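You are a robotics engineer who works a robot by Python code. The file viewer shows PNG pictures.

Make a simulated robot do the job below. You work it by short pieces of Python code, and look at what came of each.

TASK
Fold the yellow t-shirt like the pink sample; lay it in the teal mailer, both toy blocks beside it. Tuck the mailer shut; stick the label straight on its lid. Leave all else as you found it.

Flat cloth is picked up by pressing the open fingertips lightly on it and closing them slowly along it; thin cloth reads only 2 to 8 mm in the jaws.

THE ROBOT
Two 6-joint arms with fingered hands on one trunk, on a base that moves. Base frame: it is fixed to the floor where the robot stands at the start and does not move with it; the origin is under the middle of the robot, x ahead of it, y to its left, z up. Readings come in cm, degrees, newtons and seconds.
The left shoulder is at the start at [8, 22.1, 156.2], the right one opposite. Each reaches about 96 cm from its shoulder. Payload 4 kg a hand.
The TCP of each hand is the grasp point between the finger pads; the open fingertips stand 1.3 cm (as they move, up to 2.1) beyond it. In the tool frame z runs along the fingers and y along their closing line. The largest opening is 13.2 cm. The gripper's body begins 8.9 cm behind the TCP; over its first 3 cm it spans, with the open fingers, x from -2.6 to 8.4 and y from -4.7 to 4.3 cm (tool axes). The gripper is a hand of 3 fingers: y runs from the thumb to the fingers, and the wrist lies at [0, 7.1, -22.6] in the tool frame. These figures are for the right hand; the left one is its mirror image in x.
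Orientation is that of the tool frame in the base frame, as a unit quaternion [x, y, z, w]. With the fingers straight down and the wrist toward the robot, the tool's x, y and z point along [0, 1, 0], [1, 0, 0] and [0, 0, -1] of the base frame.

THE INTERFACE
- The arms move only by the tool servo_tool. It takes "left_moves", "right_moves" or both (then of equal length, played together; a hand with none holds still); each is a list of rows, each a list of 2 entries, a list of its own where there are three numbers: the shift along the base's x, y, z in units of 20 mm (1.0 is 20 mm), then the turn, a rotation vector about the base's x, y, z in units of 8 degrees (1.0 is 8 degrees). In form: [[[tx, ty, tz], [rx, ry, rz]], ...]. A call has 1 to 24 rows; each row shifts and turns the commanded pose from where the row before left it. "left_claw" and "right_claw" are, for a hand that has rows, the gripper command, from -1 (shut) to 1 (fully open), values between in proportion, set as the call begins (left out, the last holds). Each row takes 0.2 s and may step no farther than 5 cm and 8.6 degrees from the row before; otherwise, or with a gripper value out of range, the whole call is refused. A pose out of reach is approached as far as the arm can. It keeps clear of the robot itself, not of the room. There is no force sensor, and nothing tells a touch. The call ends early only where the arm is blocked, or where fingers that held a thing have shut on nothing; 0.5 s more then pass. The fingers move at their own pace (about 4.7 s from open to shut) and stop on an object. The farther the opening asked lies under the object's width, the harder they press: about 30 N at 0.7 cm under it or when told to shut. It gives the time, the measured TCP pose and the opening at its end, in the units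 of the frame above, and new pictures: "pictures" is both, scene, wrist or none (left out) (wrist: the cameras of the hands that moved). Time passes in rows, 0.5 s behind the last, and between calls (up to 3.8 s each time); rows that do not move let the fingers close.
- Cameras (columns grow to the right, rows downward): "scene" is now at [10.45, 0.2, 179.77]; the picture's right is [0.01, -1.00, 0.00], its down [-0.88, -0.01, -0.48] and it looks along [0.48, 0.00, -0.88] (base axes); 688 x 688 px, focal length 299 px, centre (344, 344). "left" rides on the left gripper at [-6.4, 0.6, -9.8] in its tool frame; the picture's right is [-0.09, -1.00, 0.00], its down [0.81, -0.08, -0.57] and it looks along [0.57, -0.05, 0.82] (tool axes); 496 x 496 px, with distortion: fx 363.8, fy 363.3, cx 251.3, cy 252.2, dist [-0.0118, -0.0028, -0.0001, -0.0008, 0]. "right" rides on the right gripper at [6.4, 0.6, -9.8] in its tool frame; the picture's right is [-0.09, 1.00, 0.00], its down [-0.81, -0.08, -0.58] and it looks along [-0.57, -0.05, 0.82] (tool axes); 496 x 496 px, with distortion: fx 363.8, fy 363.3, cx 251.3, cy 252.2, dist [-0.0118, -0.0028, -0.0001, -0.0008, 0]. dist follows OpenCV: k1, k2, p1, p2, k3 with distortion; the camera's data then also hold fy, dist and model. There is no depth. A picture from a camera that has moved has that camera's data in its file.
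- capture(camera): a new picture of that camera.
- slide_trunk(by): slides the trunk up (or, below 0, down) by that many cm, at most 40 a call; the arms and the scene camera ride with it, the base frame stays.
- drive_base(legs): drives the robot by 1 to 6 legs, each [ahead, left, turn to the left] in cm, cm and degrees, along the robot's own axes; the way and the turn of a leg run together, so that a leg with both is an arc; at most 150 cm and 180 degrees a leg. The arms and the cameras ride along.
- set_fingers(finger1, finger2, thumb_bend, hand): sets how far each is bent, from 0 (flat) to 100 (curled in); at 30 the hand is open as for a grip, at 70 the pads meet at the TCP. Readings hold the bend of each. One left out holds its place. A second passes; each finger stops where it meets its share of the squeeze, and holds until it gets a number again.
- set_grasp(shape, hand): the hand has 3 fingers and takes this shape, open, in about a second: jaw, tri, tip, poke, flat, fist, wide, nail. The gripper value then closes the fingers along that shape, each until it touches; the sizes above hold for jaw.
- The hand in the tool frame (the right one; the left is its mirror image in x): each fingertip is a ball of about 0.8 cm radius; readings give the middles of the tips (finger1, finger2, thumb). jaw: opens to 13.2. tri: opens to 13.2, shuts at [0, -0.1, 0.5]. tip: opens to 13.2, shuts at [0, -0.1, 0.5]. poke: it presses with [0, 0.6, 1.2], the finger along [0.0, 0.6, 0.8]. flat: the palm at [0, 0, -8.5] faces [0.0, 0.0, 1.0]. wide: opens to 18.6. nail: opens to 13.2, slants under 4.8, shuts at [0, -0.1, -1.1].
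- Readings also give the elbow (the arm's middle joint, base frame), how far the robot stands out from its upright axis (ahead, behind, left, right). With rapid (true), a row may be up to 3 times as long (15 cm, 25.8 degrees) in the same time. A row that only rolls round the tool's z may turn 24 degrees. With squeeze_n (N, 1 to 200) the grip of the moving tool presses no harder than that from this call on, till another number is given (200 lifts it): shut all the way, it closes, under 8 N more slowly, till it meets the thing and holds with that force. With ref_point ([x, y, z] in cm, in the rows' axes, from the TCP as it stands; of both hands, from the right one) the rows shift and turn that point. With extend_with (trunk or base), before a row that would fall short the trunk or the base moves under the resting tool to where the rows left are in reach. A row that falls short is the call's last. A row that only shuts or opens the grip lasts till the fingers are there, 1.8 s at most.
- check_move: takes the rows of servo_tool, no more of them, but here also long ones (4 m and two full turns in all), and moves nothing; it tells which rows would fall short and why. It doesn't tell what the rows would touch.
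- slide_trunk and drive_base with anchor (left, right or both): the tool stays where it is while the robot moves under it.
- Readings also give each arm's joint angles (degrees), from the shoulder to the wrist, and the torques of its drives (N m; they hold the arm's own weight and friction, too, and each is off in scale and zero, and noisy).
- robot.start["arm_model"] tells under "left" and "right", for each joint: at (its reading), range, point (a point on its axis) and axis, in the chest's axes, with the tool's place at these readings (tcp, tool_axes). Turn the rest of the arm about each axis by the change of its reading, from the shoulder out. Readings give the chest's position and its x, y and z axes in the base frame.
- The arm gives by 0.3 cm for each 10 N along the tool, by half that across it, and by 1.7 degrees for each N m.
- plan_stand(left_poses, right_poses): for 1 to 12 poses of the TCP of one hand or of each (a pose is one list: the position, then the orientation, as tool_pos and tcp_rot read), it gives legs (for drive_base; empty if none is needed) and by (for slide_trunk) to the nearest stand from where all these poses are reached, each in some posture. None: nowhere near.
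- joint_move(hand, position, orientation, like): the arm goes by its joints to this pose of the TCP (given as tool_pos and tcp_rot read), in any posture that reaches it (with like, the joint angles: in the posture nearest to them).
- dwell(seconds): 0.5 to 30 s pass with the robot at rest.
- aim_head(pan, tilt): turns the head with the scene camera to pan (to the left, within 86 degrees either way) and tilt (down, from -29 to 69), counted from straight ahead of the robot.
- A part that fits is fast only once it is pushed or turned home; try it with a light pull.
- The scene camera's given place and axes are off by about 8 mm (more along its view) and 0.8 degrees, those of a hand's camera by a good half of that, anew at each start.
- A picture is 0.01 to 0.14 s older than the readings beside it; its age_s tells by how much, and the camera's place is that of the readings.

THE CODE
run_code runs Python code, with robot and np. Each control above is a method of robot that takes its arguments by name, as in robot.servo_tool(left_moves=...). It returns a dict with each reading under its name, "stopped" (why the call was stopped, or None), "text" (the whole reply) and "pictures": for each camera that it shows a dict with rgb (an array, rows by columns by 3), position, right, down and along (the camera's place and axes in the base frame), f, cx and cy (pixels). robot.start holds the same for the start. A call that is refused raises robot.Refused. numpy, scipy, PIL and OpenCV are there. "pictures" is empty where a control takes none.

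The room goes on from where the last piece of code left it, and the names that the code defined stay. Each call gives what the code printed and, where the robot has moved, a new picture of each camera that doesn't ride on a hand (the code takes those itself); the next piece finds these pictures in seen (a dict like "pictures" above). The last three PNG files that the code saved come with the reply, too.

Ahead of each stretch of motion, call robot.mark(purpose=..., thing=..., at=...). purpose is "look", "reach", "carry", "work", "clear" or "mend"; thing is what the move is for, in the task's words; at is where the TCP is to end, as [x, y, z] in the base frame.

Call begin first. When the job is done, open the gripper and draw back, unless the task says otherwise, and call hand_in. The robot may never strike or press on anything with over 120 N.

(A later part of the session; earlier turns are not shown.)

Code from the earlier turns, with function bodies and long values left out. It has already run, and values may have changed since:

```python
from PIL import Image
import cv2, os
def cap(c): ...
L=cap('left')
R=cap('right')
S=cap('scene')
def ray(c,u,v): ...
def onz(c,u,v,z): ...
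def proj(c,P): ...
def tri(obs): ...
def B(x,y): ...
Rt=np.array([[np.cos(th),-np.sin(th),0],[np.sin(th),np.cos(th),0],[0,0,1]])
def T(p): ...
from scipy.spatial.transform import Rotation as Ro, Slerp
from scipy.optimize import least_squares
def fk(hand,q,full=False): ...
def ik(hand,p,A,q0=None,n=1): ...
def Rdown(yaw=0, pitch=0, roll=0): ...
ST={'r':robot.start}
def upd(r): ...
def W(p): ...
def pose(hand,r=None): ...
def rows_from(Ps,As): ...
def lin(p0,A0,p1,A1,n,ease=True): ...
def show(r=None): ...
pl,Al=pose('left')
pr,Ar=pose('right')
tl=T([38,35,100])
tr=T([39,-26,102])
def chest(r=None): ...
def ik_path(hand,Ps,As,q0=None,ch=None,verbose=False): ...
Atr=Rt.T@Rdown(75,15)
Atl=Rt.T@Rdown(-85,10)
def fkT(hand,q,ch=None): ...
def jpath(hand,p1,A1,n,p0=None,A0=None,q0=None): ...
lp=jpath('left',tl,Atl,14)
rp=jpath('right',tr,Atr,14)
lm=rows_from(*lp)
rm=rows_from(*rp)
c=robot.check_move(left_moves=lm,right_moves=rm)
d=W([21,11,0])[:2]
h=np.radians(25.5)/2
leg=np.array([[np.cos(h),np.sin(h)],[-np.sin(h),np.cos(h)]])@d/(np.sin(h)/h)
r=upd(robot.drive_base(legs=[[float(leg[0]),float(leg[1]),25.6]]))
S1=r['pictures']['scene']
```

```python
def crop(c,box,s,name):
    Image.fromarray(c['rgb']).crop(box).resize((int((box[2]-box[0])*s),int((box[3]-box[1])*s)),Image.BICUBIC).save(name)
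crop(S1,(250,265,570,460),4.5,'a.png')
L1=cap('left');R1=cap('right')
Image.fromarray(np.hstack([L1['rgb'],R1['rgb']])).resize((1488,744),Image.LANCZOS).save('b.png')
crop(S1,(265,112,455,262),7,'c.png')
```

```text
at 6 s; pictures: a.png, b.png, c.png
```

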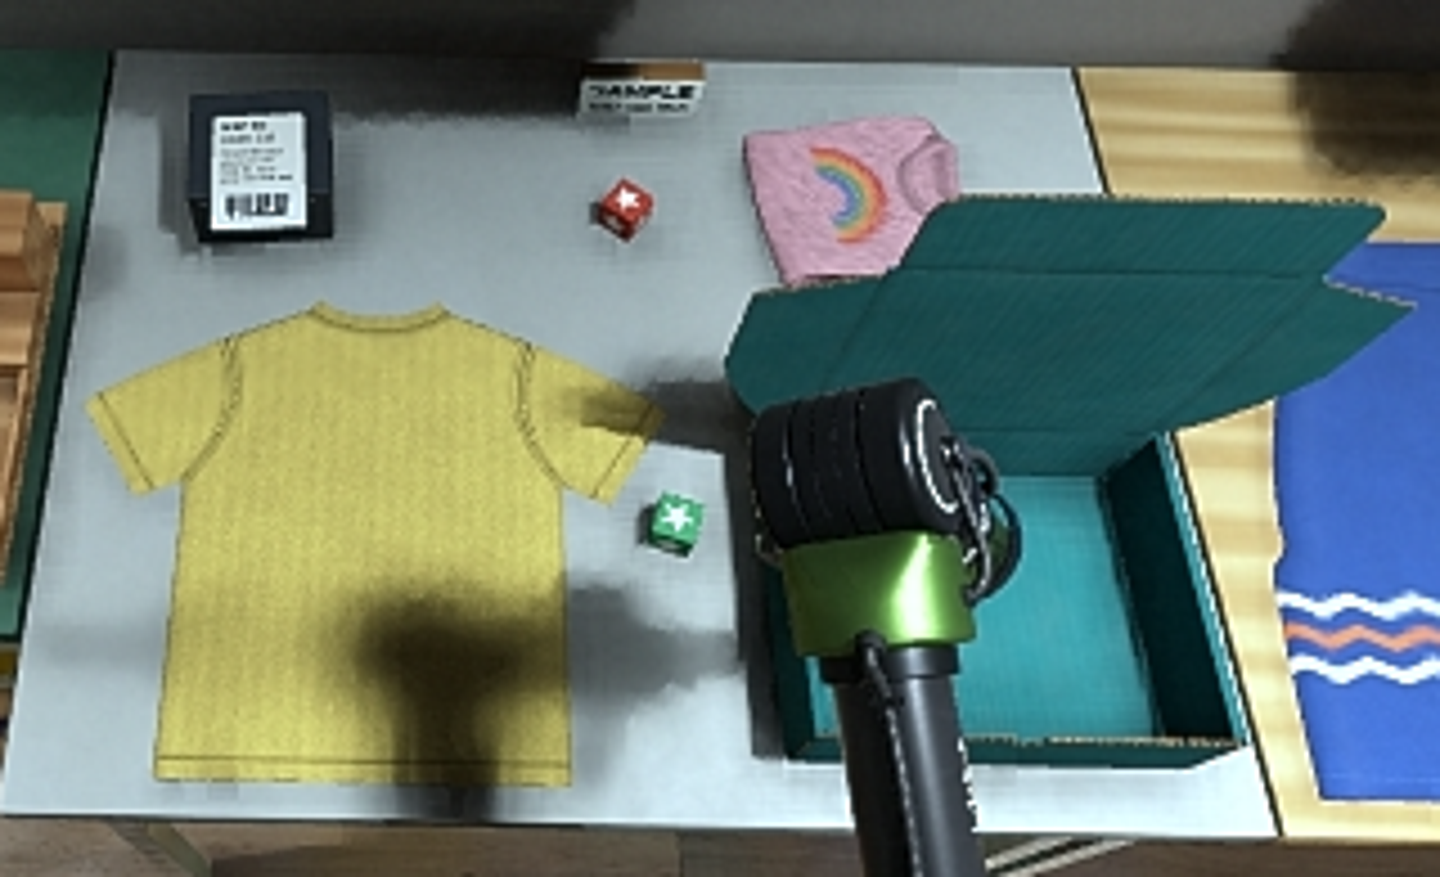

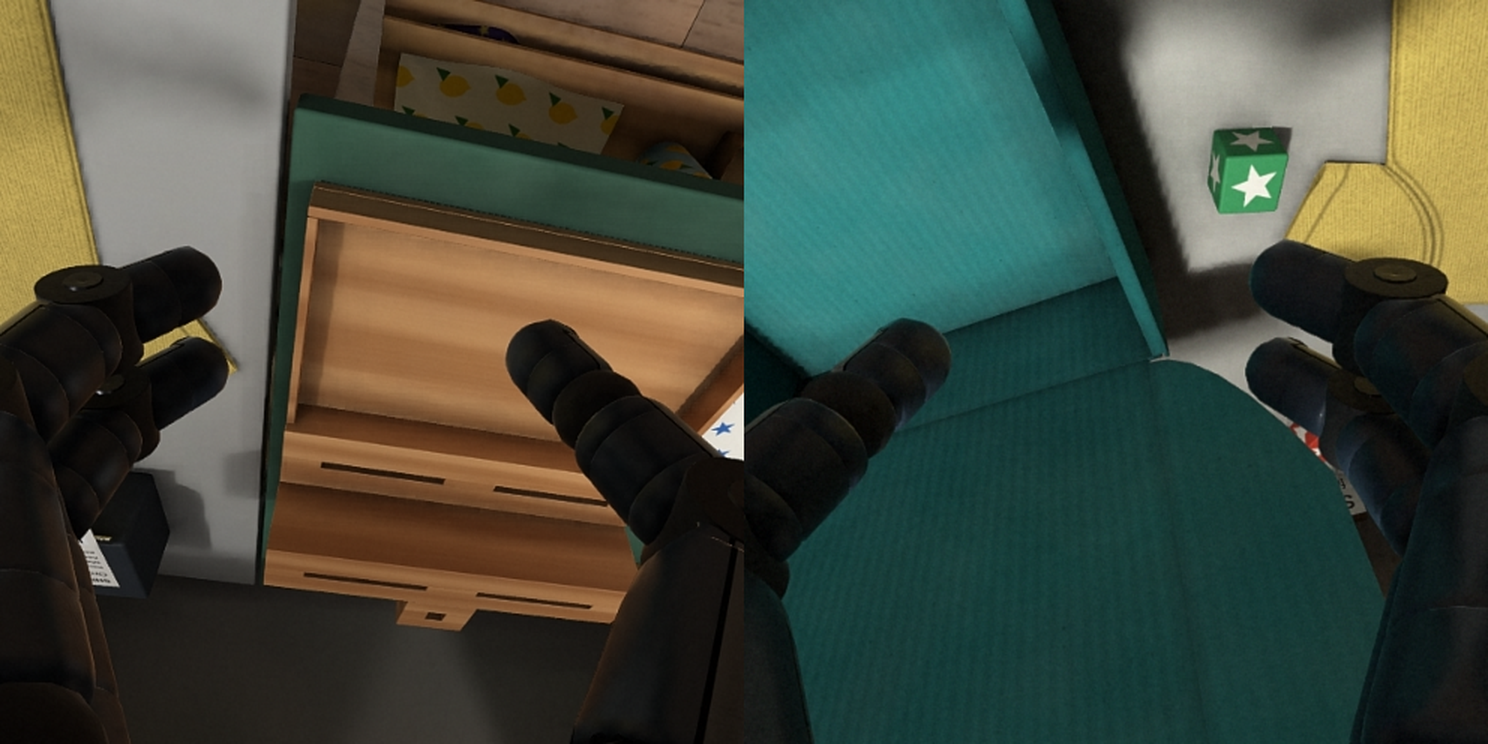

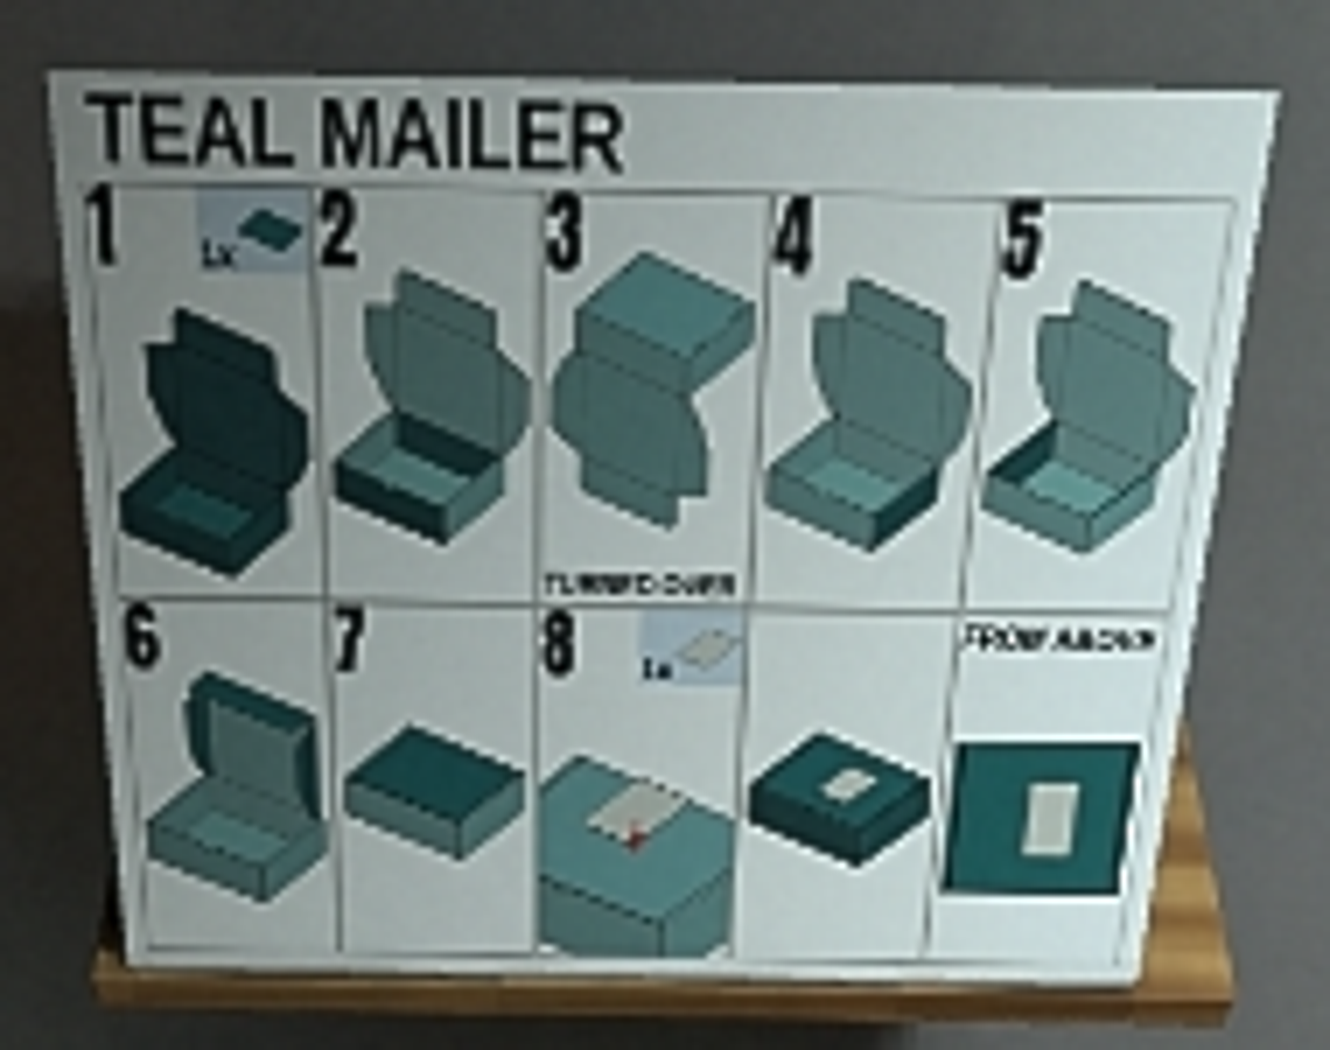

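```python
def A1(x,y): return (250+x/4.5-.5,265+y/4.5-.5)
m={'hemR':((683,862),(571,785)),'pitR':((598,627),(562,487)),'slvR1':((642,622),(609,505)),'slvR2':((668,525),(666,412)),'neckR':((432,517),(441,303)),'neckL':((312,556),(319,301)),'pitL':((232,768),(183,477)),
'green':((698,605),(677,519)),'red':((570,358),(626,198)),'tabBL':((25,408),(113,52)),'tabBR':((930,127),(1074,68)),'pink':((665,272),(743,133)),
'labTL':((131,420),(211,115)),'labTR':((224,388),(304,113)),'labBR':((258,487),(306,230)),'labBL':((165,523),(211,229)),
'standTL':((104,408),(190,95)),'standTR':((246,362),(328,91)),'standBR':((307,497),(333,238)),'standBL':((175,548),(199,243)),
'wingL':((627,358),(752,295)),'wingR':((1158,186),(1416,306)),'lidTL':((727,300),(890,270)),'lidTR':((1068,182),(1325,277)),'boxFRt':((1190,585),(1245,745)),'boxBRt':((1068,370),(1168,432)),'inBR':((1048,443),(1100,478))}
for k,(a,b) in m.items():
    P,e=tri([(S,*B(*a)),(S1,*A1(*b))]);print(k,T(P),np.round(e,2))
print('shelf',T(tri([(S,266,213),(S1,441,255)])[0]),T(tri([(S,107,253),(S1,278,251)])[0]),'sheet top',T(tri([(S,210,91),(S1,448,125)])[0]))
def ortho(c,z,x0,x1,y0,y1,s=12):
    xs=np.arange(x1,x0,-1/s);ys=np.arange(y1,y0,-1/s)
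    X,Y=np.meshgrid(xs,ys,indexing='ij')
    P=np.stack([X.ravel(),Y.ravel(),np.full(X.size,z)],1)@Rt.T
    uv=proj(c,P).astype(np.float32)
    bad=((P-c['position'])@c['along'])<=0
    uv[bad]=-1
    return cv2.remap(c['rgb'],uv[:,0].reshape(X.shape),uv[:,1].reshape(X.shape),cv2.INTER_CUBIC)
def orthog(c,z,x0,x1,y0,y1,s=12,g=5,name=None):
    o=ortho(c,z,x0,x1,y0,y1,s).copy();ov=o.copy()
    for x in np.arange(np.ceil(x0/g)*g,x1,g):
        v=int(round((x1-x)*s));cv2.line(ov,(0,v),(o.shape[1],v),(255,0,0),1)
    for y in np.arange(np.ceil(y0/g)*g,y1,g):
        u=int(round((y1-y)*s));cv2.line(ov,(u,0),(u,o.shape[0]),(255,0,0),1)
    o=cv2.addWeighted(o,.7,ov,.3,0)
    for x in np.arange(np.ceil(x0/g)*g,x1,g): cv2.putText(o,'%g'%x,(2,int((x1-x)*s)-2),0,.45,(255,255,255),1)
    for y in np.arange(np.ceil(y0/g)*g,y1,g): cv2.putText(o,'%g'%y,(int((y1-y)*s)+2,12),0,.45,(255,255,255),1)
    if name: Image.fromarray(o).save(name)
    return o
orthog(S1,76,42,126,-58,48,13,name='a.png');
crop(S1,(405,280,475,335),16,'b.png')
```

```text
hemR [50.18  0.65 81.25] [0.13 0.13]
pitR [73.51  0.29 80.22] [0.1 0.1]
slvR1 [71.44 -3.22 81.68] [0.16 0.16]
slvR2 [79.49 -8.31 82.  ] [0.23 0.23]
neckR [90.17 10.11 80.76] [0. 0.]
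neckL [89.85 20.44 81.55] [0.06 0.06]
pitL [74.62 31.24 78.63] [0.19 0.19]
green [69.17 -7.9  84.6 ] [0.18 0.18]
red [99.03 -6.04 84.22] [0.27 0.27]
tabBL [117.85  41.36  80.82] [0.16 0.16]
tabBR [117.   -50.2   80.54] [0.16 0.16]
pink [108.72 -17.83  80.94] [0.24 0.24]
labTL [104.06  29.74  88.72] [0.17 0.17]
labTR [104.19  21.86  88.83] [0.09 0.09]
labBR [91.55 20.96 89.83] [0.1 0.1]
labBL [92.58 28.92 88.3 ] [0.05 0.05]
standTL [106.22  31.65  88.78] [0.25 0.25]
standTR [107.94  20.04  87.26] [0.13 0.13]
standBR [96.27 19.52 81.53] [0.04 0.04]
standBL [95.85 31.16 81.29] [0.12 0.12]
wingL [ 74.57  -9.08 108.52] [0.26 0.26]
wingR [ 74.43 -50.4  107.87] [0.12 0.12]
lidTL [ 75.07 -16.92 110.42] [0.01 0.01]
lidTR [ 74.14 -42.44 111.59] [0.09 0.09]
boxFRt [ 51.59 -43.3   89.4 ] [0.2 0.2]
boxBRt [ 74.59 -44.18  89.54] [0.42 0.42]
inBR [ 74.69 -43.02  80.26] [0.14 0.14]
shelf [ 96.13 -16.82 114.87] [ 95.62  30.4  116.94] sheet top [109.73 -12.69 142.85]
at 6 s; pictures: a.png, b.png
```

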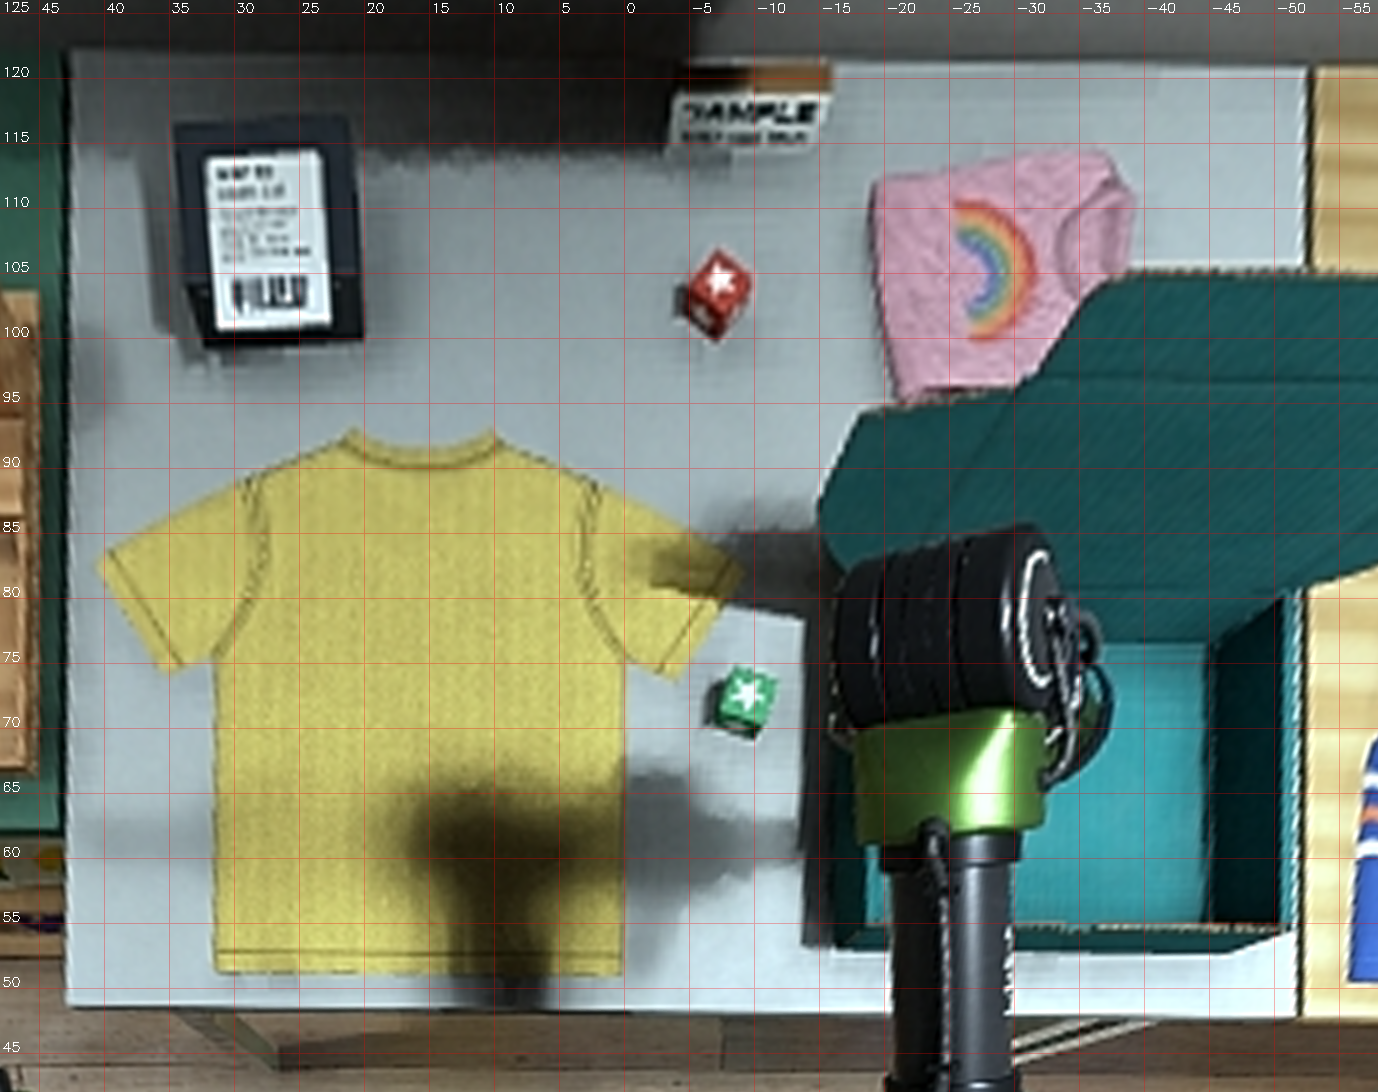

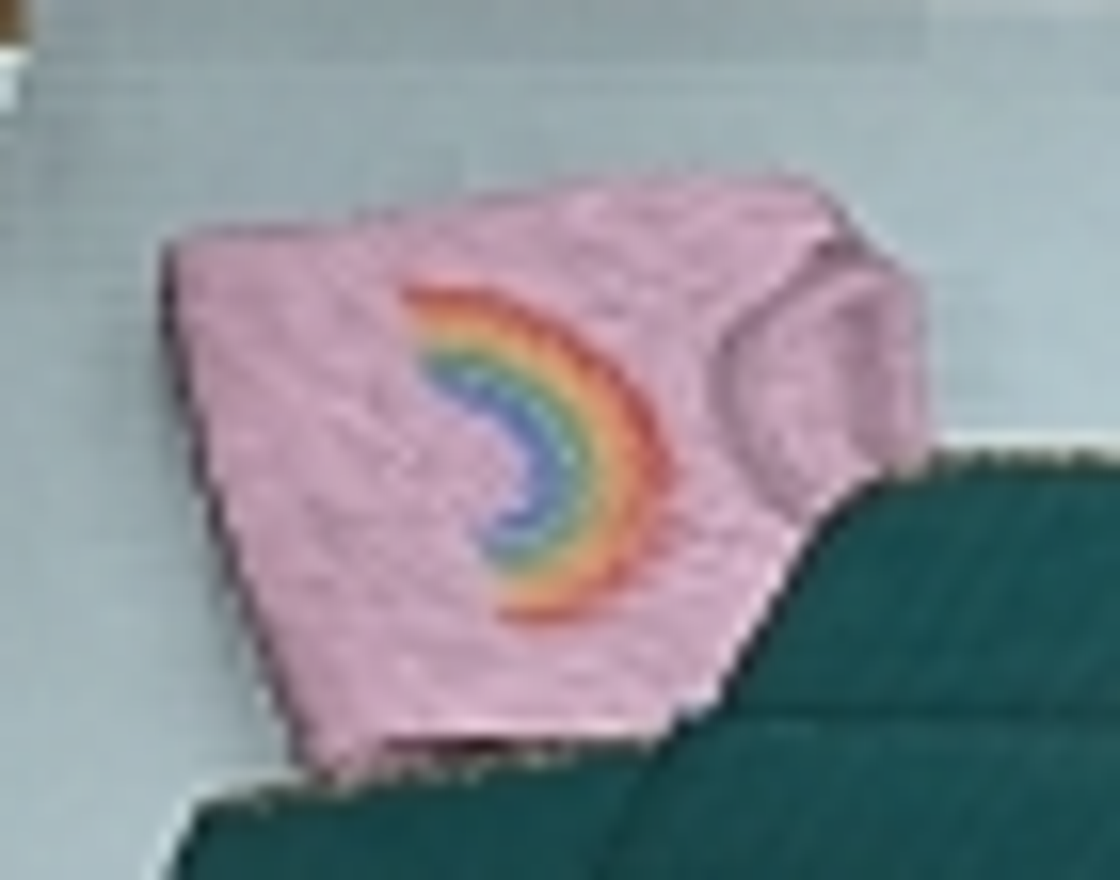

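```python
def corr(c,x):
    # x: 3 shifts (cam axes), 3 turns (deg, cam axes)
    M=np.stack([c['right'],c['down'],c['along']],1)
    M2=M@Ro.from_rotvec(x[3:6],degrees=True).as_matrix()
    d=dict(c);d['position']=np.array(c['position'])+M@x[:3];d['right'],d['down'],d['along']=M2[:,0],M2[:,1],M2[:,2]
    return d
crop(S1,(240,420,310,460),14,'a.png')
crop(R1,(230,60,496,270),5,'b.png')
crop(L1,(60,190,220,420),5,'c.png')
```

```text
at 6 s; pictures: a.png, b.png, c.png
```

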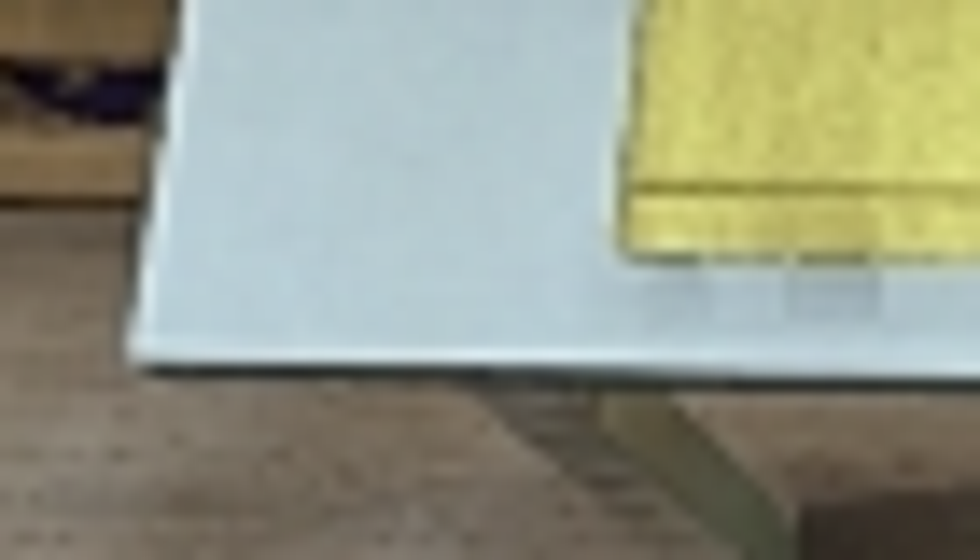

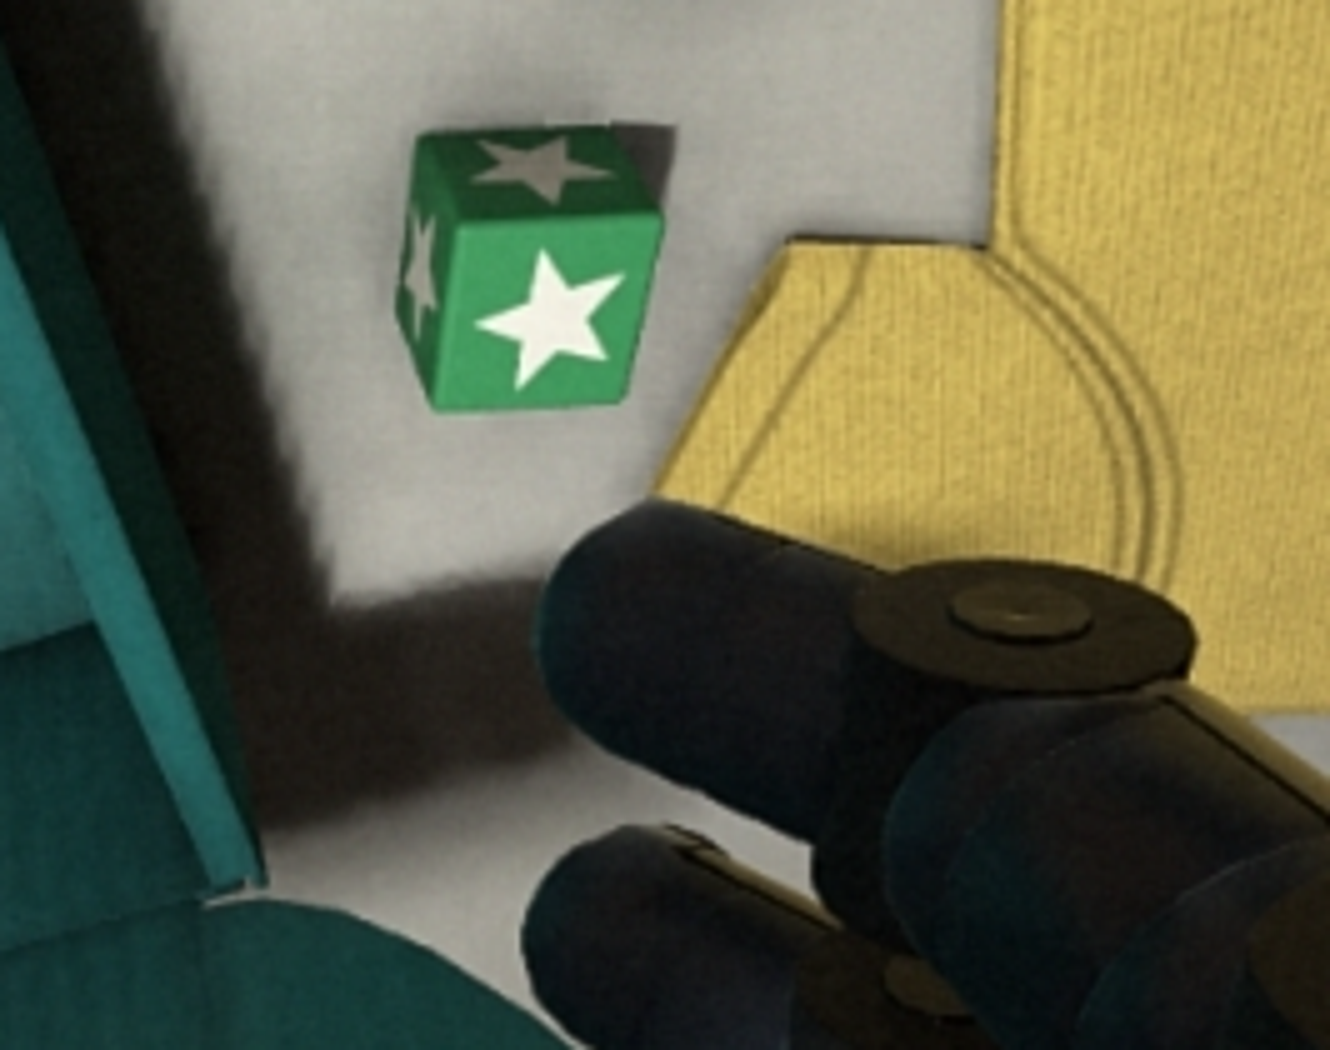

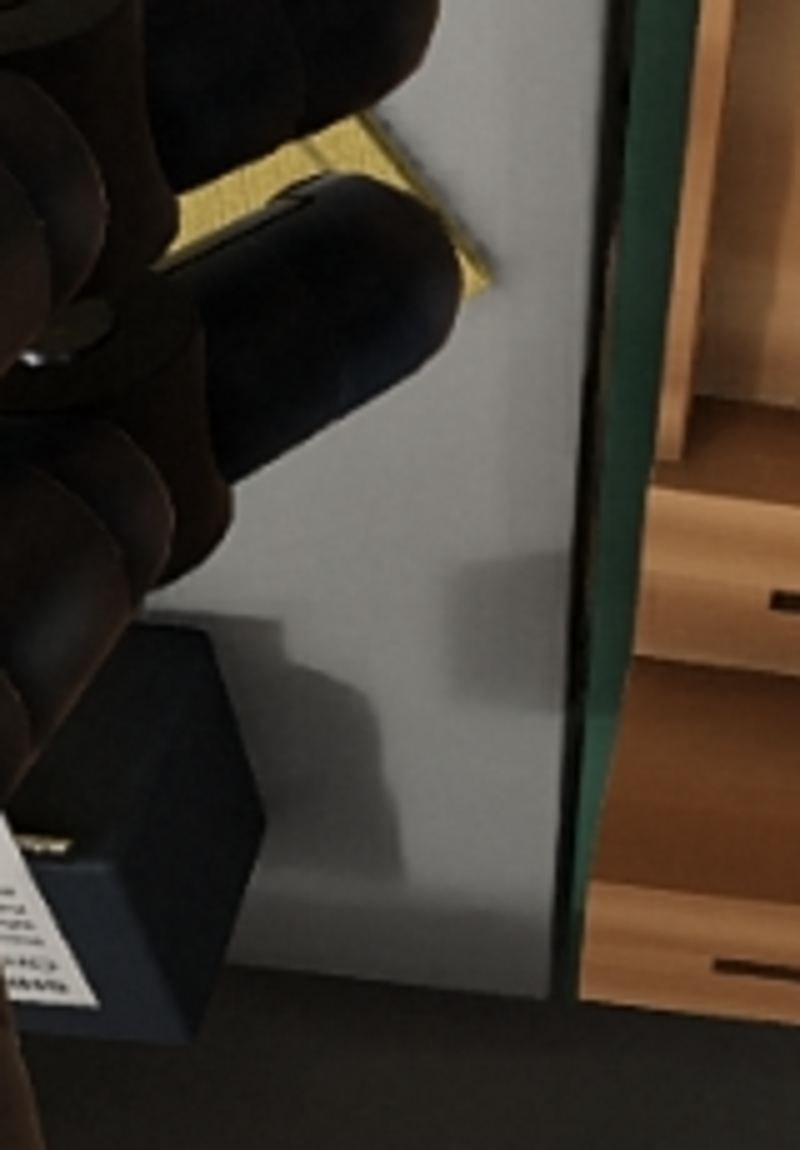

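```python
VIEWS={'S':(S,'scene'),'S1':(S1,'scene'),'L':(L,'left'),'L1':(L1,'left'),'R':(R,'right'),'R1':(R1,'right')}
OBS=[]
for k,(a,b) in m.items():
    if k in('lidTL','boxBRt'):continue
    OBS+=[(k,'S',*B(*a)),(k,'S1',*A1(*b))]
def C(x0,y0,s): return lambda x,y:(x0+x/s-.5,y0+y/s-.5)
c1=C(240,420,14);c2=C(230,60,5);c3=C(60,190,5);c4=C(0,0,2)
OBS+=[('tabFL','S1',*c1(125,366)),('tabFL','L',*c4(763,512)),('hemL','S1',*c1(620,258)),('hemL','L',*c4(617,237)),
('tabFR','S1',*A1(1279,836)),('tabFR','R',*c4(819,448)),('boxFRb','S1',*A1(1195,768)),('boxFRb','R',*c4(930,212)),
('green','R1',*c2(552,320)),('slvR1','R1',*c2(790,241)),('pitR','R1',*c2(992,247)),
('slvL2','S1',*A1(85,403)),('slvL2','L1',*c3(493,285)),('tabBL','L1',*c3(548,998)),('labTL','L1',*c3(100,1005)),('standTL','L1',*c3(188,1045)),('standBL','L1',*c3(207,630))]
ONT={'hemR':.3,'pitR':.3,'slvR1':.3,'slvR2':.3,'neckR':.3,'neckL':.3,'pitL':.3,'tabBL':0,'tabBR':0,'standBR':0,'standBL':0,'tabFL':0,'tabFR':0,'hemL':.3,'boxFRb':0,'slvL2':.3}
def BA(OBS,VIEWS,ONT,z0=78,verbose=True):
    names=sorted(set(o[0] for o in OBS));ni={n:i for i,n in enumerate(names)}
    P0=[]
    for n in names:
        ob=[(VIEWS[o[1]][0],o[2],o[3]) for o in OBS if o[0]==n]
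        P0.append(tri(ob)[0] if len(ob)>1 else onz(*ob[0],z0))
    ci={'scene':0,'left':1,'right':2}
    def res(x):
        cs={k:corr(v[0],x[6*ci[v[1]]:6*ci[v[1]]+6]) for k,v in VIEWS.items()}
        P=x[19:].reshape(-1,3);out=[]
        for k in VIEWS:
            oo=[o for o in OBS if o[1]==k]
            if not oo: continue
            out.append(((proj(cs[k],P[[ni[o[0]] for o in oo]])-np.array([o[2:4] for o in oo]))/(0.5 if VIEWS[k][1]=='scene' else .8)).ravel())
        out.append([(P[ni[n],2]-x[18]-h)/.15 for n,h in ONT.items() if n in ni])
        out.append(x[:6]/[.5,.5,.8,.5,.5,.5]);out.append(x[6:12]/[.3,.3,.45,.3,.3,.3]);out.append(x[12:18]/[.3,.3,.45,.3,.3,.3])
        return np.concatenate(out)
    s=least_squares(res,np.r_[np.zeros(18),z0,np.ravel(P0)],loss='soft_l1')
    cov=np.linalg.pinv(s.jac.T@s.jac)
    x=s.x
    if verbose:
        print('rms',np.sqrt(np.mean(s.fun**2)),'table z',x[18],'+-',np.sqrt(cov[18,18]));print(x[:18].reshape(3,6));print(np.sqrt(np.diag(cov))[:18].reshape(3,6))
    return {c:x[6*i:6*i+6] for c,i in ci.items()},x[18],{n:T(x[19+3*i:22+3*i]) for n,i in ni.items()}
CAL,ZT,PT=BA(OBS,VIEWS,ONT)
for k,v in PT.items():print(k,v)
```

```text
rms 0.5863053320510492 table z 79.67366339305221 +- 0.40660987093172263
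[[ 0.18  0.08  0.51 -0.15  0.15 -0.09]
 [ 0.31  0.07 -0.52 -0.03  0.32 -0.03]
 [ 0.5  -0.05 -0.05  0.1   0.07  0.01]]
[[0.33 0.38 0.36 0.2  0.15 0.12]
 [0.24 0.23 0.47 0.23 0.34 0.24]
 [0.34 0.23 0.35 0.3  0.3  0.29]]
boxFRb [ 51.8  -44.28  79.69]
boxFRt [ 51.58 -43.93  88.47]
green [69.5  -8.49 83.1 ]
hemL [50.21 30.16 79.98]
hemR [50.19  0.19 79.98]
inBR [ 74.77 -43.69  79.21]
labBL [92.93 28.69 86.85]
labBR [91.91 20.67 88.42]
labTL [104.49  29.47  87.18]
labTR [104.65  21.58  87.34]
lidTR [ 74.31 -43.03 110.72]
neckL [90.24 20.15 79.98]
neckR [90.05  9.67 79.97]
pink [109.09 -18.39  79.59]
pitL [73.41 30.2  79.95]
pitR [73.22 -0.13 79.98]
red [99.38 -6.52 82.84]
slvL2 [80.4  38.93 79.99]
slvR1 [71.71 -3.7  79.98]
slvR2 [80.11 -8.91 79.99]
standBL [96.28 30.94 79.68]
standBR [96.9  19.27 79.68]
standTL [106.94  31.54  87.02]
standTR [108.44  19.74  85.74]
tabBL [117.9   40.99  79.67]
tabBR [117.03 -50.74  79.67]
tabFL [47.79 41.03 79.61]
tabFR [ 47.13 -49.86  79.68]
wingL [ 74.83  -9.53 107.36]
wingR [ 74.59 -51.03 107.  ]
at 6 s; pictures: none, as the robot has not moved
```

```python
def cc(c,name): return corr(c,CAL[name])
o1=orthog(cc(S1,'scene'),80.8,88,116,-42,-12,30,g=2)
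o2=orthog(cc(S1,'scene'),80.0,68,96,0,30,30,g=2)
Image.fromarray(np.hstack([o1,o2])).save('a.png')
print(ST['r']['left_fingertips'],ST['r']['right_fingertips'],ST['r']['left_bend'])
def arm_pts(hand,q,ch=None):
    cp,cA=ch or chest()
    t,A,P=fk(hand,q,True)
    f=lambda v:T(cp+cA@v)
    pts=[]
    for a,b,r0,r1,n in ((P[1],P[3],6.5,5.5,6),(P[3],P[5],5.5,4,8),(P[5],P[5],6,6,1),(P[5],t-A[:,2]*12,4.5,4.3,4)):
        for s in np.linspace(0,1,n): pts.append([*f(a+(b-a)*s),r0+(r1-r0)*s])
    sx=1 if hand=='right' else -1
    for v,r in (([6.4*sx,.6,-10.5],2.5),([0,3,-5],2.3),([0,-3,-5],1.8),([0,0,0],1.8)):
        pts.append([*f(t+A@np.array(v)),r])
    return np.array(pts)
def clear_arms(ql,qr,ch=None):
    a=arm_pts('left',ql,ch);b=arm_pts('right',qr,ch)
    return (np.linalg.norm(a[:,None,:3]-b[None,:,:3],axis=2)-a[:,None,3]-b[None,:,3]).min()
def clear_box(pts,lo,hi):
    d=np.maximum(np.maximum(np.array(lo)-pts[:,:3],pts[:,:3]-np.array(hi)),0)
    return (np.linalg.norm(d,axis=1)-pts[:,3]).min()
OBST={'lid':([74,-45,88],[76,-15,117]),'wingL':([74,-16,93],[76,-9.3,109]),'wingR':([74,-52,93],[76,-44,109]),'box':([51.3,-44.5,79],[76,-15,88.7]),'shelf':([95,-18,112],[120,32,145])}
def clear_env(hand,q,ch=None):
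    p=arm_pts(hand,q,ch);return {k:round(float(clear_box(p,*v)),1) for k,v in OBST.items()}
cp,cA=chest();ch2=(cp+[0,0,-16],cA)
for nm,pl_,Al_,pr_,Ar_ in (('start',[79,-4.8,81.8],Rdown(90),[52.4,2.2,81.8],Rdown(-90)),('top',[79,8,91],Rdown(90,0,-20),[52.4,7.5,85],Rdown(-90,0,-20)),('end',[79,17.5,82.5],Rdown(90,0,-35),[52.4,11,82.5],Rdown(-90,0,-35)),
  ('start2',[52.4,28.1,81.8],Rdown(90),[79,35,81.8],Rdown(-90)),('end2',[52.4,19,82.5],Rdown(90,0,35),[79,13,82.5],Rdown(-90,0,35))):
    ql,el=ik_path('left',[pl_],[Al_],q0=[-20,20,0,70,40,-90,80],ch=ch2);qr,er=ik_path('right',[pr_],[Ar_],q0=[0,0,0,90,40,-90,80],ch=ch2)
    print(nm,ql[0].round(),el,qr[0].round(),er,'arms',round(clear_arms(ql[0],qr[0],ch2),1),clear_env('left',ql[0],ch2),clear_env('right',qr[0],ch2))
print(Rdown(90,0,-35)[:,2])
```

```text
[[-1.16, 4.13, 0.52], [1.22, 4.06, 0.5], [0.06, -4.18, 0.42]] [[1.15, 4.15, 0.52], [-1.2, 4.11, 0.59], [-0.01, -4.13, 0.38]] [50.0, 50.0, 50.0]
start [-31.  37.   0.  46.  37. -65. 110.] [0.] [-15. -21.   0. 118.  39. -86. 106.] [0.] arms 9.6 {'lid': 6.1, 'wingL': 1.1, 'wingR': 35.0, 'box': 6.0, 'shelf': 11.7} {'lid': 17.9, 'wingL': 16.0, 'wingR': 38.7, 'box': 11.9, 'shelf': 37.3}
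top [-12.  21.   0.  80.  58. -86. 106.] [0.] [-40. -10.   0. 117.  15. -93. 132.] [0.] arms 8.0 {'lid': 20.3, 'wingL': 14.7, 'wingR': 49.2, 'box': 21.5, 'shelf': 10.2} {'lid': 26.0, 'wingL': 22.0, 'wingR': 49.4, 'box': 19.2, 'shelf': 36.7}
end [  4.  22.   0.  58.  75. -91.  79.] [0.] [-51.  -1.   0. 101.   3. -96. 141.] [0.] arms 5.1 {'lid': 31.2, 'wingL': 26.0, 'wingR': 60.4, 'box': 30.8, 'shelf': 16.4} {'lid': 31.8, 'wingL': 27.5, 'wingR': 50.2, 'box': 19.5, 'shelf': 37.2}
start2 [  5. -22.   0. 119.  40. -99.  90.] [0.] [-38.  55.   0.  12.  43. -48. 103.] [0.92] arms 12.8 {'lid': 43.8, 'wingL': 38.4, 'wingR': 70.9, 'box': 38.3, 'shelf': 37.4} {'lid': 25.7, 'wingL': 22.8, 'wingR': 51.5, 'box': 35.2, 'shelf': 12.4}
end2 [-42. -10.   0. 110.   4. -97. 132.] [0.] [ -6.  22.   0.  57.  76. -81.  81.] [0.] arms 9.3 {'lid': 28.5, 'wingL': 24.2, 'wingR': 53.9, 'box': 23.1, 'shelf': 37.2} {'lid': 3.7, 'wingL': -1.3, 'wingR': 32.4, 'box': 6.7, 'shelf': 16.0}
[ 0.   -0.57 -0.82]
at 6 s; pictures: a.png
```

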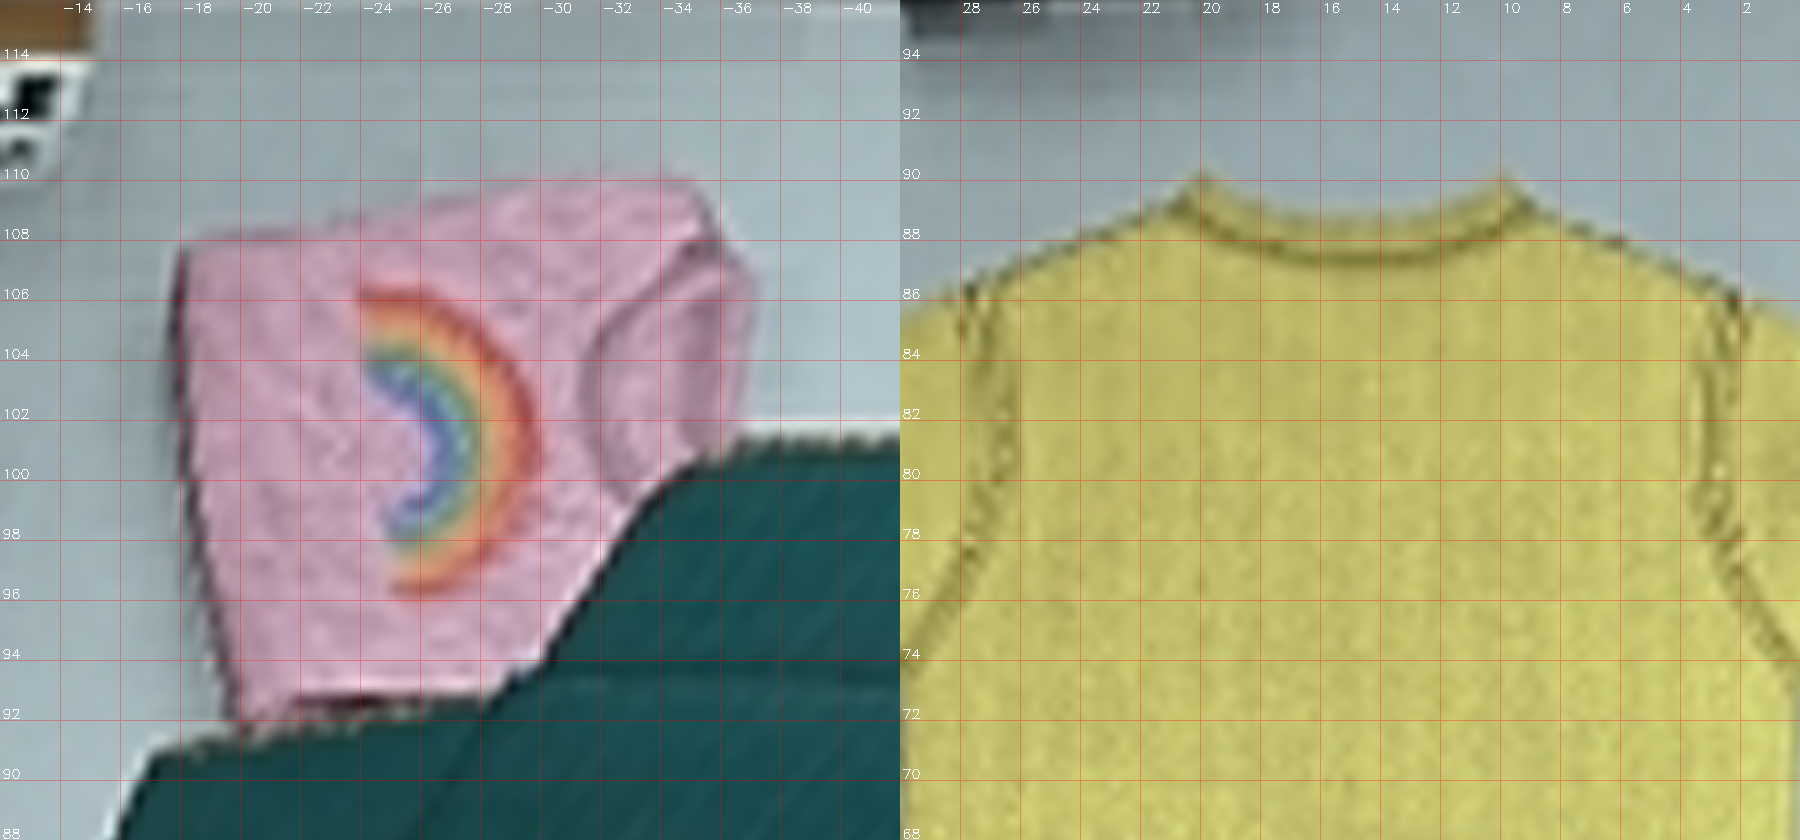

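```python
def onx(c,u,v,X):
    o,d=ray(c,u,v);o=T(o);d=T(d);return o+d*(X-o[0])/d[0]
Sc=cc(S,'scene')
for p in [(627,358),(640,405),(655,447),(690,472),(725,487),(750,487),(727,300),(717,215),(1060,100)]: print(p,onx(Sc,*B(*p),74.8))
OBST['wingL']=([74,-16,98],[76,-9.3,109]);OBST['wingLlow']=([74,-16,90],[76,-10.3,98])
for dz in (-18,-21):
  ch2=(cp+[0,0,dz],cA)
  for nm,pl_,Al_,pr_,Ar_ in (('start',[79,-4.5,81.2],Rdown(90),[52.4,2.2,81.2],Rdown(-90)),('top',[79,8,91],Rdown(90,0,-20),[52.4,7.5,85],Rdown(-90,0,-20)),('end',[79,17.5,82.5],Rdown(90,0,-35),[52.4,11,82.5],Rdown(-90,0,-35)),
  ('start2',[52.4,28.1,81.2],Rdown(90),[79,34.7,81.2],Rdown(-90)),('hover2',[52.4,28.1,88],Rdown(90),[79,34.7,88],Rdown(-90)),('end2',[52.4,19,82.5],Rdown(90,0,35),[79,13,82.5],Rdown(-90,0,15))):
    ql,el=ik_path('left',[pl_],[Al_],q0=[-20,20,0,70,40,-90,80],ch=ch2);qr,er=ik_path('right',[pr_],[Ar_],q0=[0,0,0,90,40,-90,80],ch=ch2)
    print(dz,nm,ql[0].round(),el,qr[0].round(),er,'arms',round(clear_arms(ql[0],qr[0],ch2),1),min(clear_env('left',ql[0],ch2).values()),min(clear_env('right',qr[0],ch2).values()))
# approach (before the trunk goes down by 18): hover poses
def jp2(hand,p1,A1_,qseed,n,ch=None):
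    p0,A0=pose(hand);q0=np.array(ST['r'][hand+'_joint angles'])
    Q,E=ik_path(hand,[np.array(p1,float)],[A1_],q0=qseed)
    q1=Q[0]
    if E[0]>.05: print('IK err',E,q1)
    s=np.linspace(0,1,n+1);s=0.6*s+0.4*(3*s**2-2*s**3)
    f0=fkT(hand,q0);dp=p0-f0[0];dr=Ro.from_matrix(A0@f0[1].T).as_rotvec()
    Ps=[];As=[];Qs=[]
    for x in s:
        q=q0+(q1-q0)*x;p,A=fkT(hand,q);Ps.append(p+dp*(1-x));As.append(Ro.from_rotvec(dr*(1-x)).as_matrix()@A);Qs.append(q)
    return Ps,As,Qs
lp=jp2('left',[78,-1,105],Rdown(90),[-20,20,0,70,40,-90,80],24)
rp=jp2('right',[52.4,2.2,105],Rdown(-90),[0,0,0,90,40,-90,80],24)
for i in range(0,25,2): print(lp[0][i],rp[0][i],round(clear_arms(lp[2][i],rp[2][i]),1),min(clear_env('left',lp[2][i]).values()),min(clear_env('right',rp[2][i]).values()))
lm=rows_from(*lp[:2]);rm=rows_from(*rp[:2])
print(max(np.linalg.norm(r[1]) for r in lm)*8,max(np.linalg.norm(r[1]) for r in rm)*8)
```

```text
(627, 358) [ 74.8   -9.63 107.62]
(640, 405) [ 74.8   -9.47 102.63]
(655, 447) [74.8  -9.55 97.63]
(690, 472) [ 74.8  -11.51  93.32]
(725, 487) [ 74.8  -13.86  89.91]
(750, 487) [ 74.8  -15.83  88.73]
(727, 300) [ 74.8  -17.25 109.83]
(717, 215) [ 74.8  -17.77 117.25]
(1060, 100) [ 74.8  -42.1  117.63]
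-18 start [-31.  36.   0.  50.  37. -67. 112.] [0.] [-15. -21.   0. 120.  38. -88. 108.] [0.] arms 9.6 2.2 11.9
-18 top [-12.  22.   0.  83.  58. -87. 109.] [0.] [-40. -10.   0. 119.  15. -96. 133.] [0.] arms 8.1 10.2 18.6
-18 end [  4.  21.   0.  63.  75. -92.  83.] [0.] [ -51.   -0.    0.  104.    3. -100.  142.] [0.] arms 5.2 16.4 18.5
-18 start2 [   5.  -22.    0.  121.   41. -100.   92.] [0.] [-38.  56.   0.  12.  42. -49. 104.] [0.2] arms 12.9 37.5 12.1
-18 hover2 [   5.  -20.    0.  132.   43. -109.  100.] [0.] [-38.  46.   0.  44.  34. -66. 120.] [0.] arms 11.5 36.1 10.1
-18 end2 [ -42.   -9.    0.  113.    4. -100.  133.] [0.] [-13.  22.   0.  71.  54. -81. 100.] [0.] arms 6.2 23.1 4.1
-21 start [-31.  35.   0.  57.  35. -72. 116.] [0.] [-15. -20.   0. 125.  38. -92. 111.] [0.] arms 9.1 2.2 11.9
-21 top [-12.  22.   0.  87.  58. -90. 113.] [0.] [ -40.   -8.    0.  123.   16. -101.  135.] [0.] arms 8.0 10.2 17.3
-21 end [  4.  20.   0.  69.  75. -93.  88.] [0.] [ -51.    1.    0.  108.    3. -105.  142.] [0.] arms 5.7 16.4 17.2
-21 start2 [   5.  -22.    0.  126.   41. -104.   95.] [0.] [-38.  48.   0.  33.  36. -59. 115.] [0.] arms 12.1 37.5 12.0
-21 hover2 [   5.  -19.    0.  136.   44. -114.  104.] [0.] [-38.  45.   0.  50.  33. -71. 123.] [0.] arms 10.7 36.1 10.1
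-21 end2 [ -42.   -9.    0.  117.    4. -106.  133.] [0.] [-13.  21.   0.  76.  53. -84. 104.] [0.] arms 6.4 23.1 4.1
[58.91 45.84 99.97] [ 59.86 -15.19 102.01] 31.2 34.3 11.6
[63.48 43.52 99.76] [ 61.5  -13.66 102.25] 31.2 32.2 10.9
[ 68.73  40.62 100.06] [ 63.25 -12.02 102.81] 31.2 27.2 9.1
[ 74.08  37.36 100.94] [ 64.84 -10.52 103.64] 31.2 21.8 7.5
[ 79.01  33.99 102.15] [ 65.96  -9.33 104.54] 29.7 16.8 6.4
[ 83.06  30.59 103.25] [ 66.4   -8.45 105.23] 26.0 12.7 6.0
[ 85.91  27.04 103.86] [ 66.01  -7.69 105.49] 22.4 9.8 6.4
[ 87.36  23.08 103.84] [ 64.76  -6.79 105.29] 18.9 8.3 7.8
[ 87.33  18.51 103.42] [ 62.76  -5.5  104.81] 16.3 8.0 10.1
[ 85.96  13.41 103.06] [ 60.22  -3.77 104.36] 13.9 7.2 13.1
[ 83.58   8.13 103.16] [ 57.43  -1.73 104.21] 12.2 6.8 15.8
[ 80.74   3.17 103.87] [ 54.73   0.36 104.45] 10.7 7.2 16.5
[ 78.  -1. 105.] [ 52.4   2.2 105. ] 9.1 4.0 17.3
10.125029147883088 9.193281974865052
at 6 s; pictures: none, as the robot has not moved
```

```python
def jp2(hand,p1,A1_,qseed,n,ease=0.4):
    p0,A0=pose(hand);q0=np.array(ST['r'][hand+'_joint angles'])
    Q,E=ik_path(hand,[np.array(p1,float)],[A1_],q0=qseed if qseed is not None else q0)
    q1=Q[0]
    if E[0]>.05: print('IK err',E,q1)
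    s=np.linspace(0,1,n+1);s=(1-ease)*s+ease*(3*s**2-2*s**3)
    f0=fkT(hand,q0);dp=p0-f0[0];dr=Ro.from_matrix(A0@f0[1].T).as_rotvec()
    Ps=[];As=[];Qs=[]
    for x in s:
        q=q0+(q1-q0)*x;p,A=fkT(hand,q);Ps.append(p+dp*(1-x));As.append(Ro.from_rotvec(dr*(1-x)).as_matrix()@A);Qs.append(q)
    return Ps,As,Qs
def claw(w): return float(np.clip(2*w/13.2-1,-1,1))
def mark(purpose,thing,at): robot.mark(purpose=purpose,thing=thing,at=[float(x) for x in W(at)])
lp=jp2('left',[77,2,105],Rdown(90),[-20,20,0,70,40,-90,80],24,0)
rp=jp2('right',[52.4,2.2,105],Rdown(-90),[0,0,0,90,40,-90,80],24,0)
lm=rows_from(*lp[:2]);rm=rows_from(*rp[:2])
mx=max(np.linalg.norm(r[1]) for r in lm+rm)*8;print(mx)
c=robot.check_move(left_moves=lm,right_moves=rm);print(c['text'])
if 'every row' in c['text'] and mx<8.58:
    mark('reach','yellow t-shirt',[77,2,86])
    r=upd(robot.servo_tool(left_moves=lm,right_moves=rm,left_claw=claw(3.2),right_claw=claw(3.2),pictures='wrist'))
    L2=r['pictures']['left'];R2=r['pictures']['right'];show()
    if not r['stopped']:
        upd(robot.slide_trunk(by=-19));show()
        L3=cap('left');R3=cap('right');S3=cap('scene')
        Image.fromarray(np.vstack([np.hstack([L2['rgb'],R2['rgb']]),np.hstack([L3['rgb'],R3['rgb']])])).resize((1488,1488),Image.LANCZOS).save('a.png')
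        print(ST['r']['left_fingertips'],ST['r']['right_fingertips'],ST['r']['left_bend'])
```

```text
8.785628404066612
every row is in reach
left fingertips at the last pose, as now bent (base frame): [[67.8, 39.0, 104.6], [65.6, 37.9, 104.6], [70.3, 31.0, 104.7]]
right fingertips at the last pose, as now bent (base frame): [[49.1, 21.2, 104.6], [46.9, 20.1, 104.6], [44.4, 28.1, 104.7]]
at 6 s; pictures: scene
```

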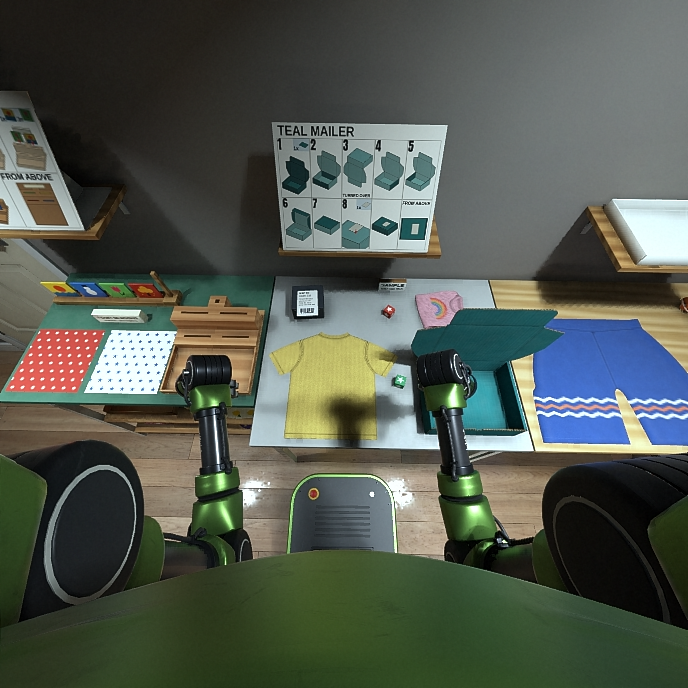

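```python
lp=jp2('left',[77,2,105],Rdown(83),[-20,20,0,70,40,-90,80],24,0)
lm=rows_from(*lp[:2])
mx=max(np.linalg.norm(r[1]) for r in lm+rm)*8;print(mx)
if mx<8.58:
    mark('reach','yellow t-shirt',[77,2,86])
    r=upd(robot.servo_tool(left_moves=lm,right_moves=rm,left_claw=claw(3.2),right_claw=claw(3.2),pictures='wrist'))
    L2=r['pictures']['left'];R2=r['pictures']['right'];show()
    if not r['stopped']:
        upd(robot.slide_trunk(by=-19));show()
        L3=cap('left');R3=cap('right');S3=cap('scene')
        Image.fromarray(np.vstack([np.hstack([L2['rgb'],R2['rgb']]),np.hstack([L3['rgb'],R3['rgb']])])).resize((1488,1488),Image.LANCZOS).save('a.png')
        print(ST['r']['left_fingertips'],ST['r']['right_fingertips'],ST['r']['left_bend'])
```

```text
8.425316610273176
t 11.8 base [20.76 10.77] 25.4 chest z 156.21
left [ 76.79   1.92 105.06] z [-0.  0. -1.] y [0.13 0.99 0.  ] w 3.28 q [-26.1, 26.4, 0.0, 75.6, 37.4, -87.7, 112.1]
right [ 52.29   2.04 105.03] z [-0.01  0.   -1.  ] y [ 0. -1. -0.] w 3.08 q [-15.1, -19.7, 0.0, 129.5, 38.8, -96.2, 114.1]
t 14.8 base [20.76 10.77] 25.4 chest z 137.19
left [76.82  1.94 86.17] z [-0.  0. -1.] y [0.13 0.99 0.  ] w 3.28 q [-26.0, 26.5, 0.0, 75.7, 37.4, -87.8, 112.2]
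right [52.24  2.   86.1 ] z [-0.01  0.   -1.  ] y [ 0. -1. -0.] w 3.08 q [-15.0, -19.8, 0.0, 129.7, 38.8, -96.3, 114.0]
[[-1.23, 2.35, 0.48], [1.22, 2.36, 0.44], [0.01, -2.57, 0.38]] [[1.16, 2.37, 0.46], [-1.22, 2.43, 0.55], [0.06, -2.53, 0.36]] [60.0, 60.0, 60.0]
at 15 s; pictures: scene, a.png
```

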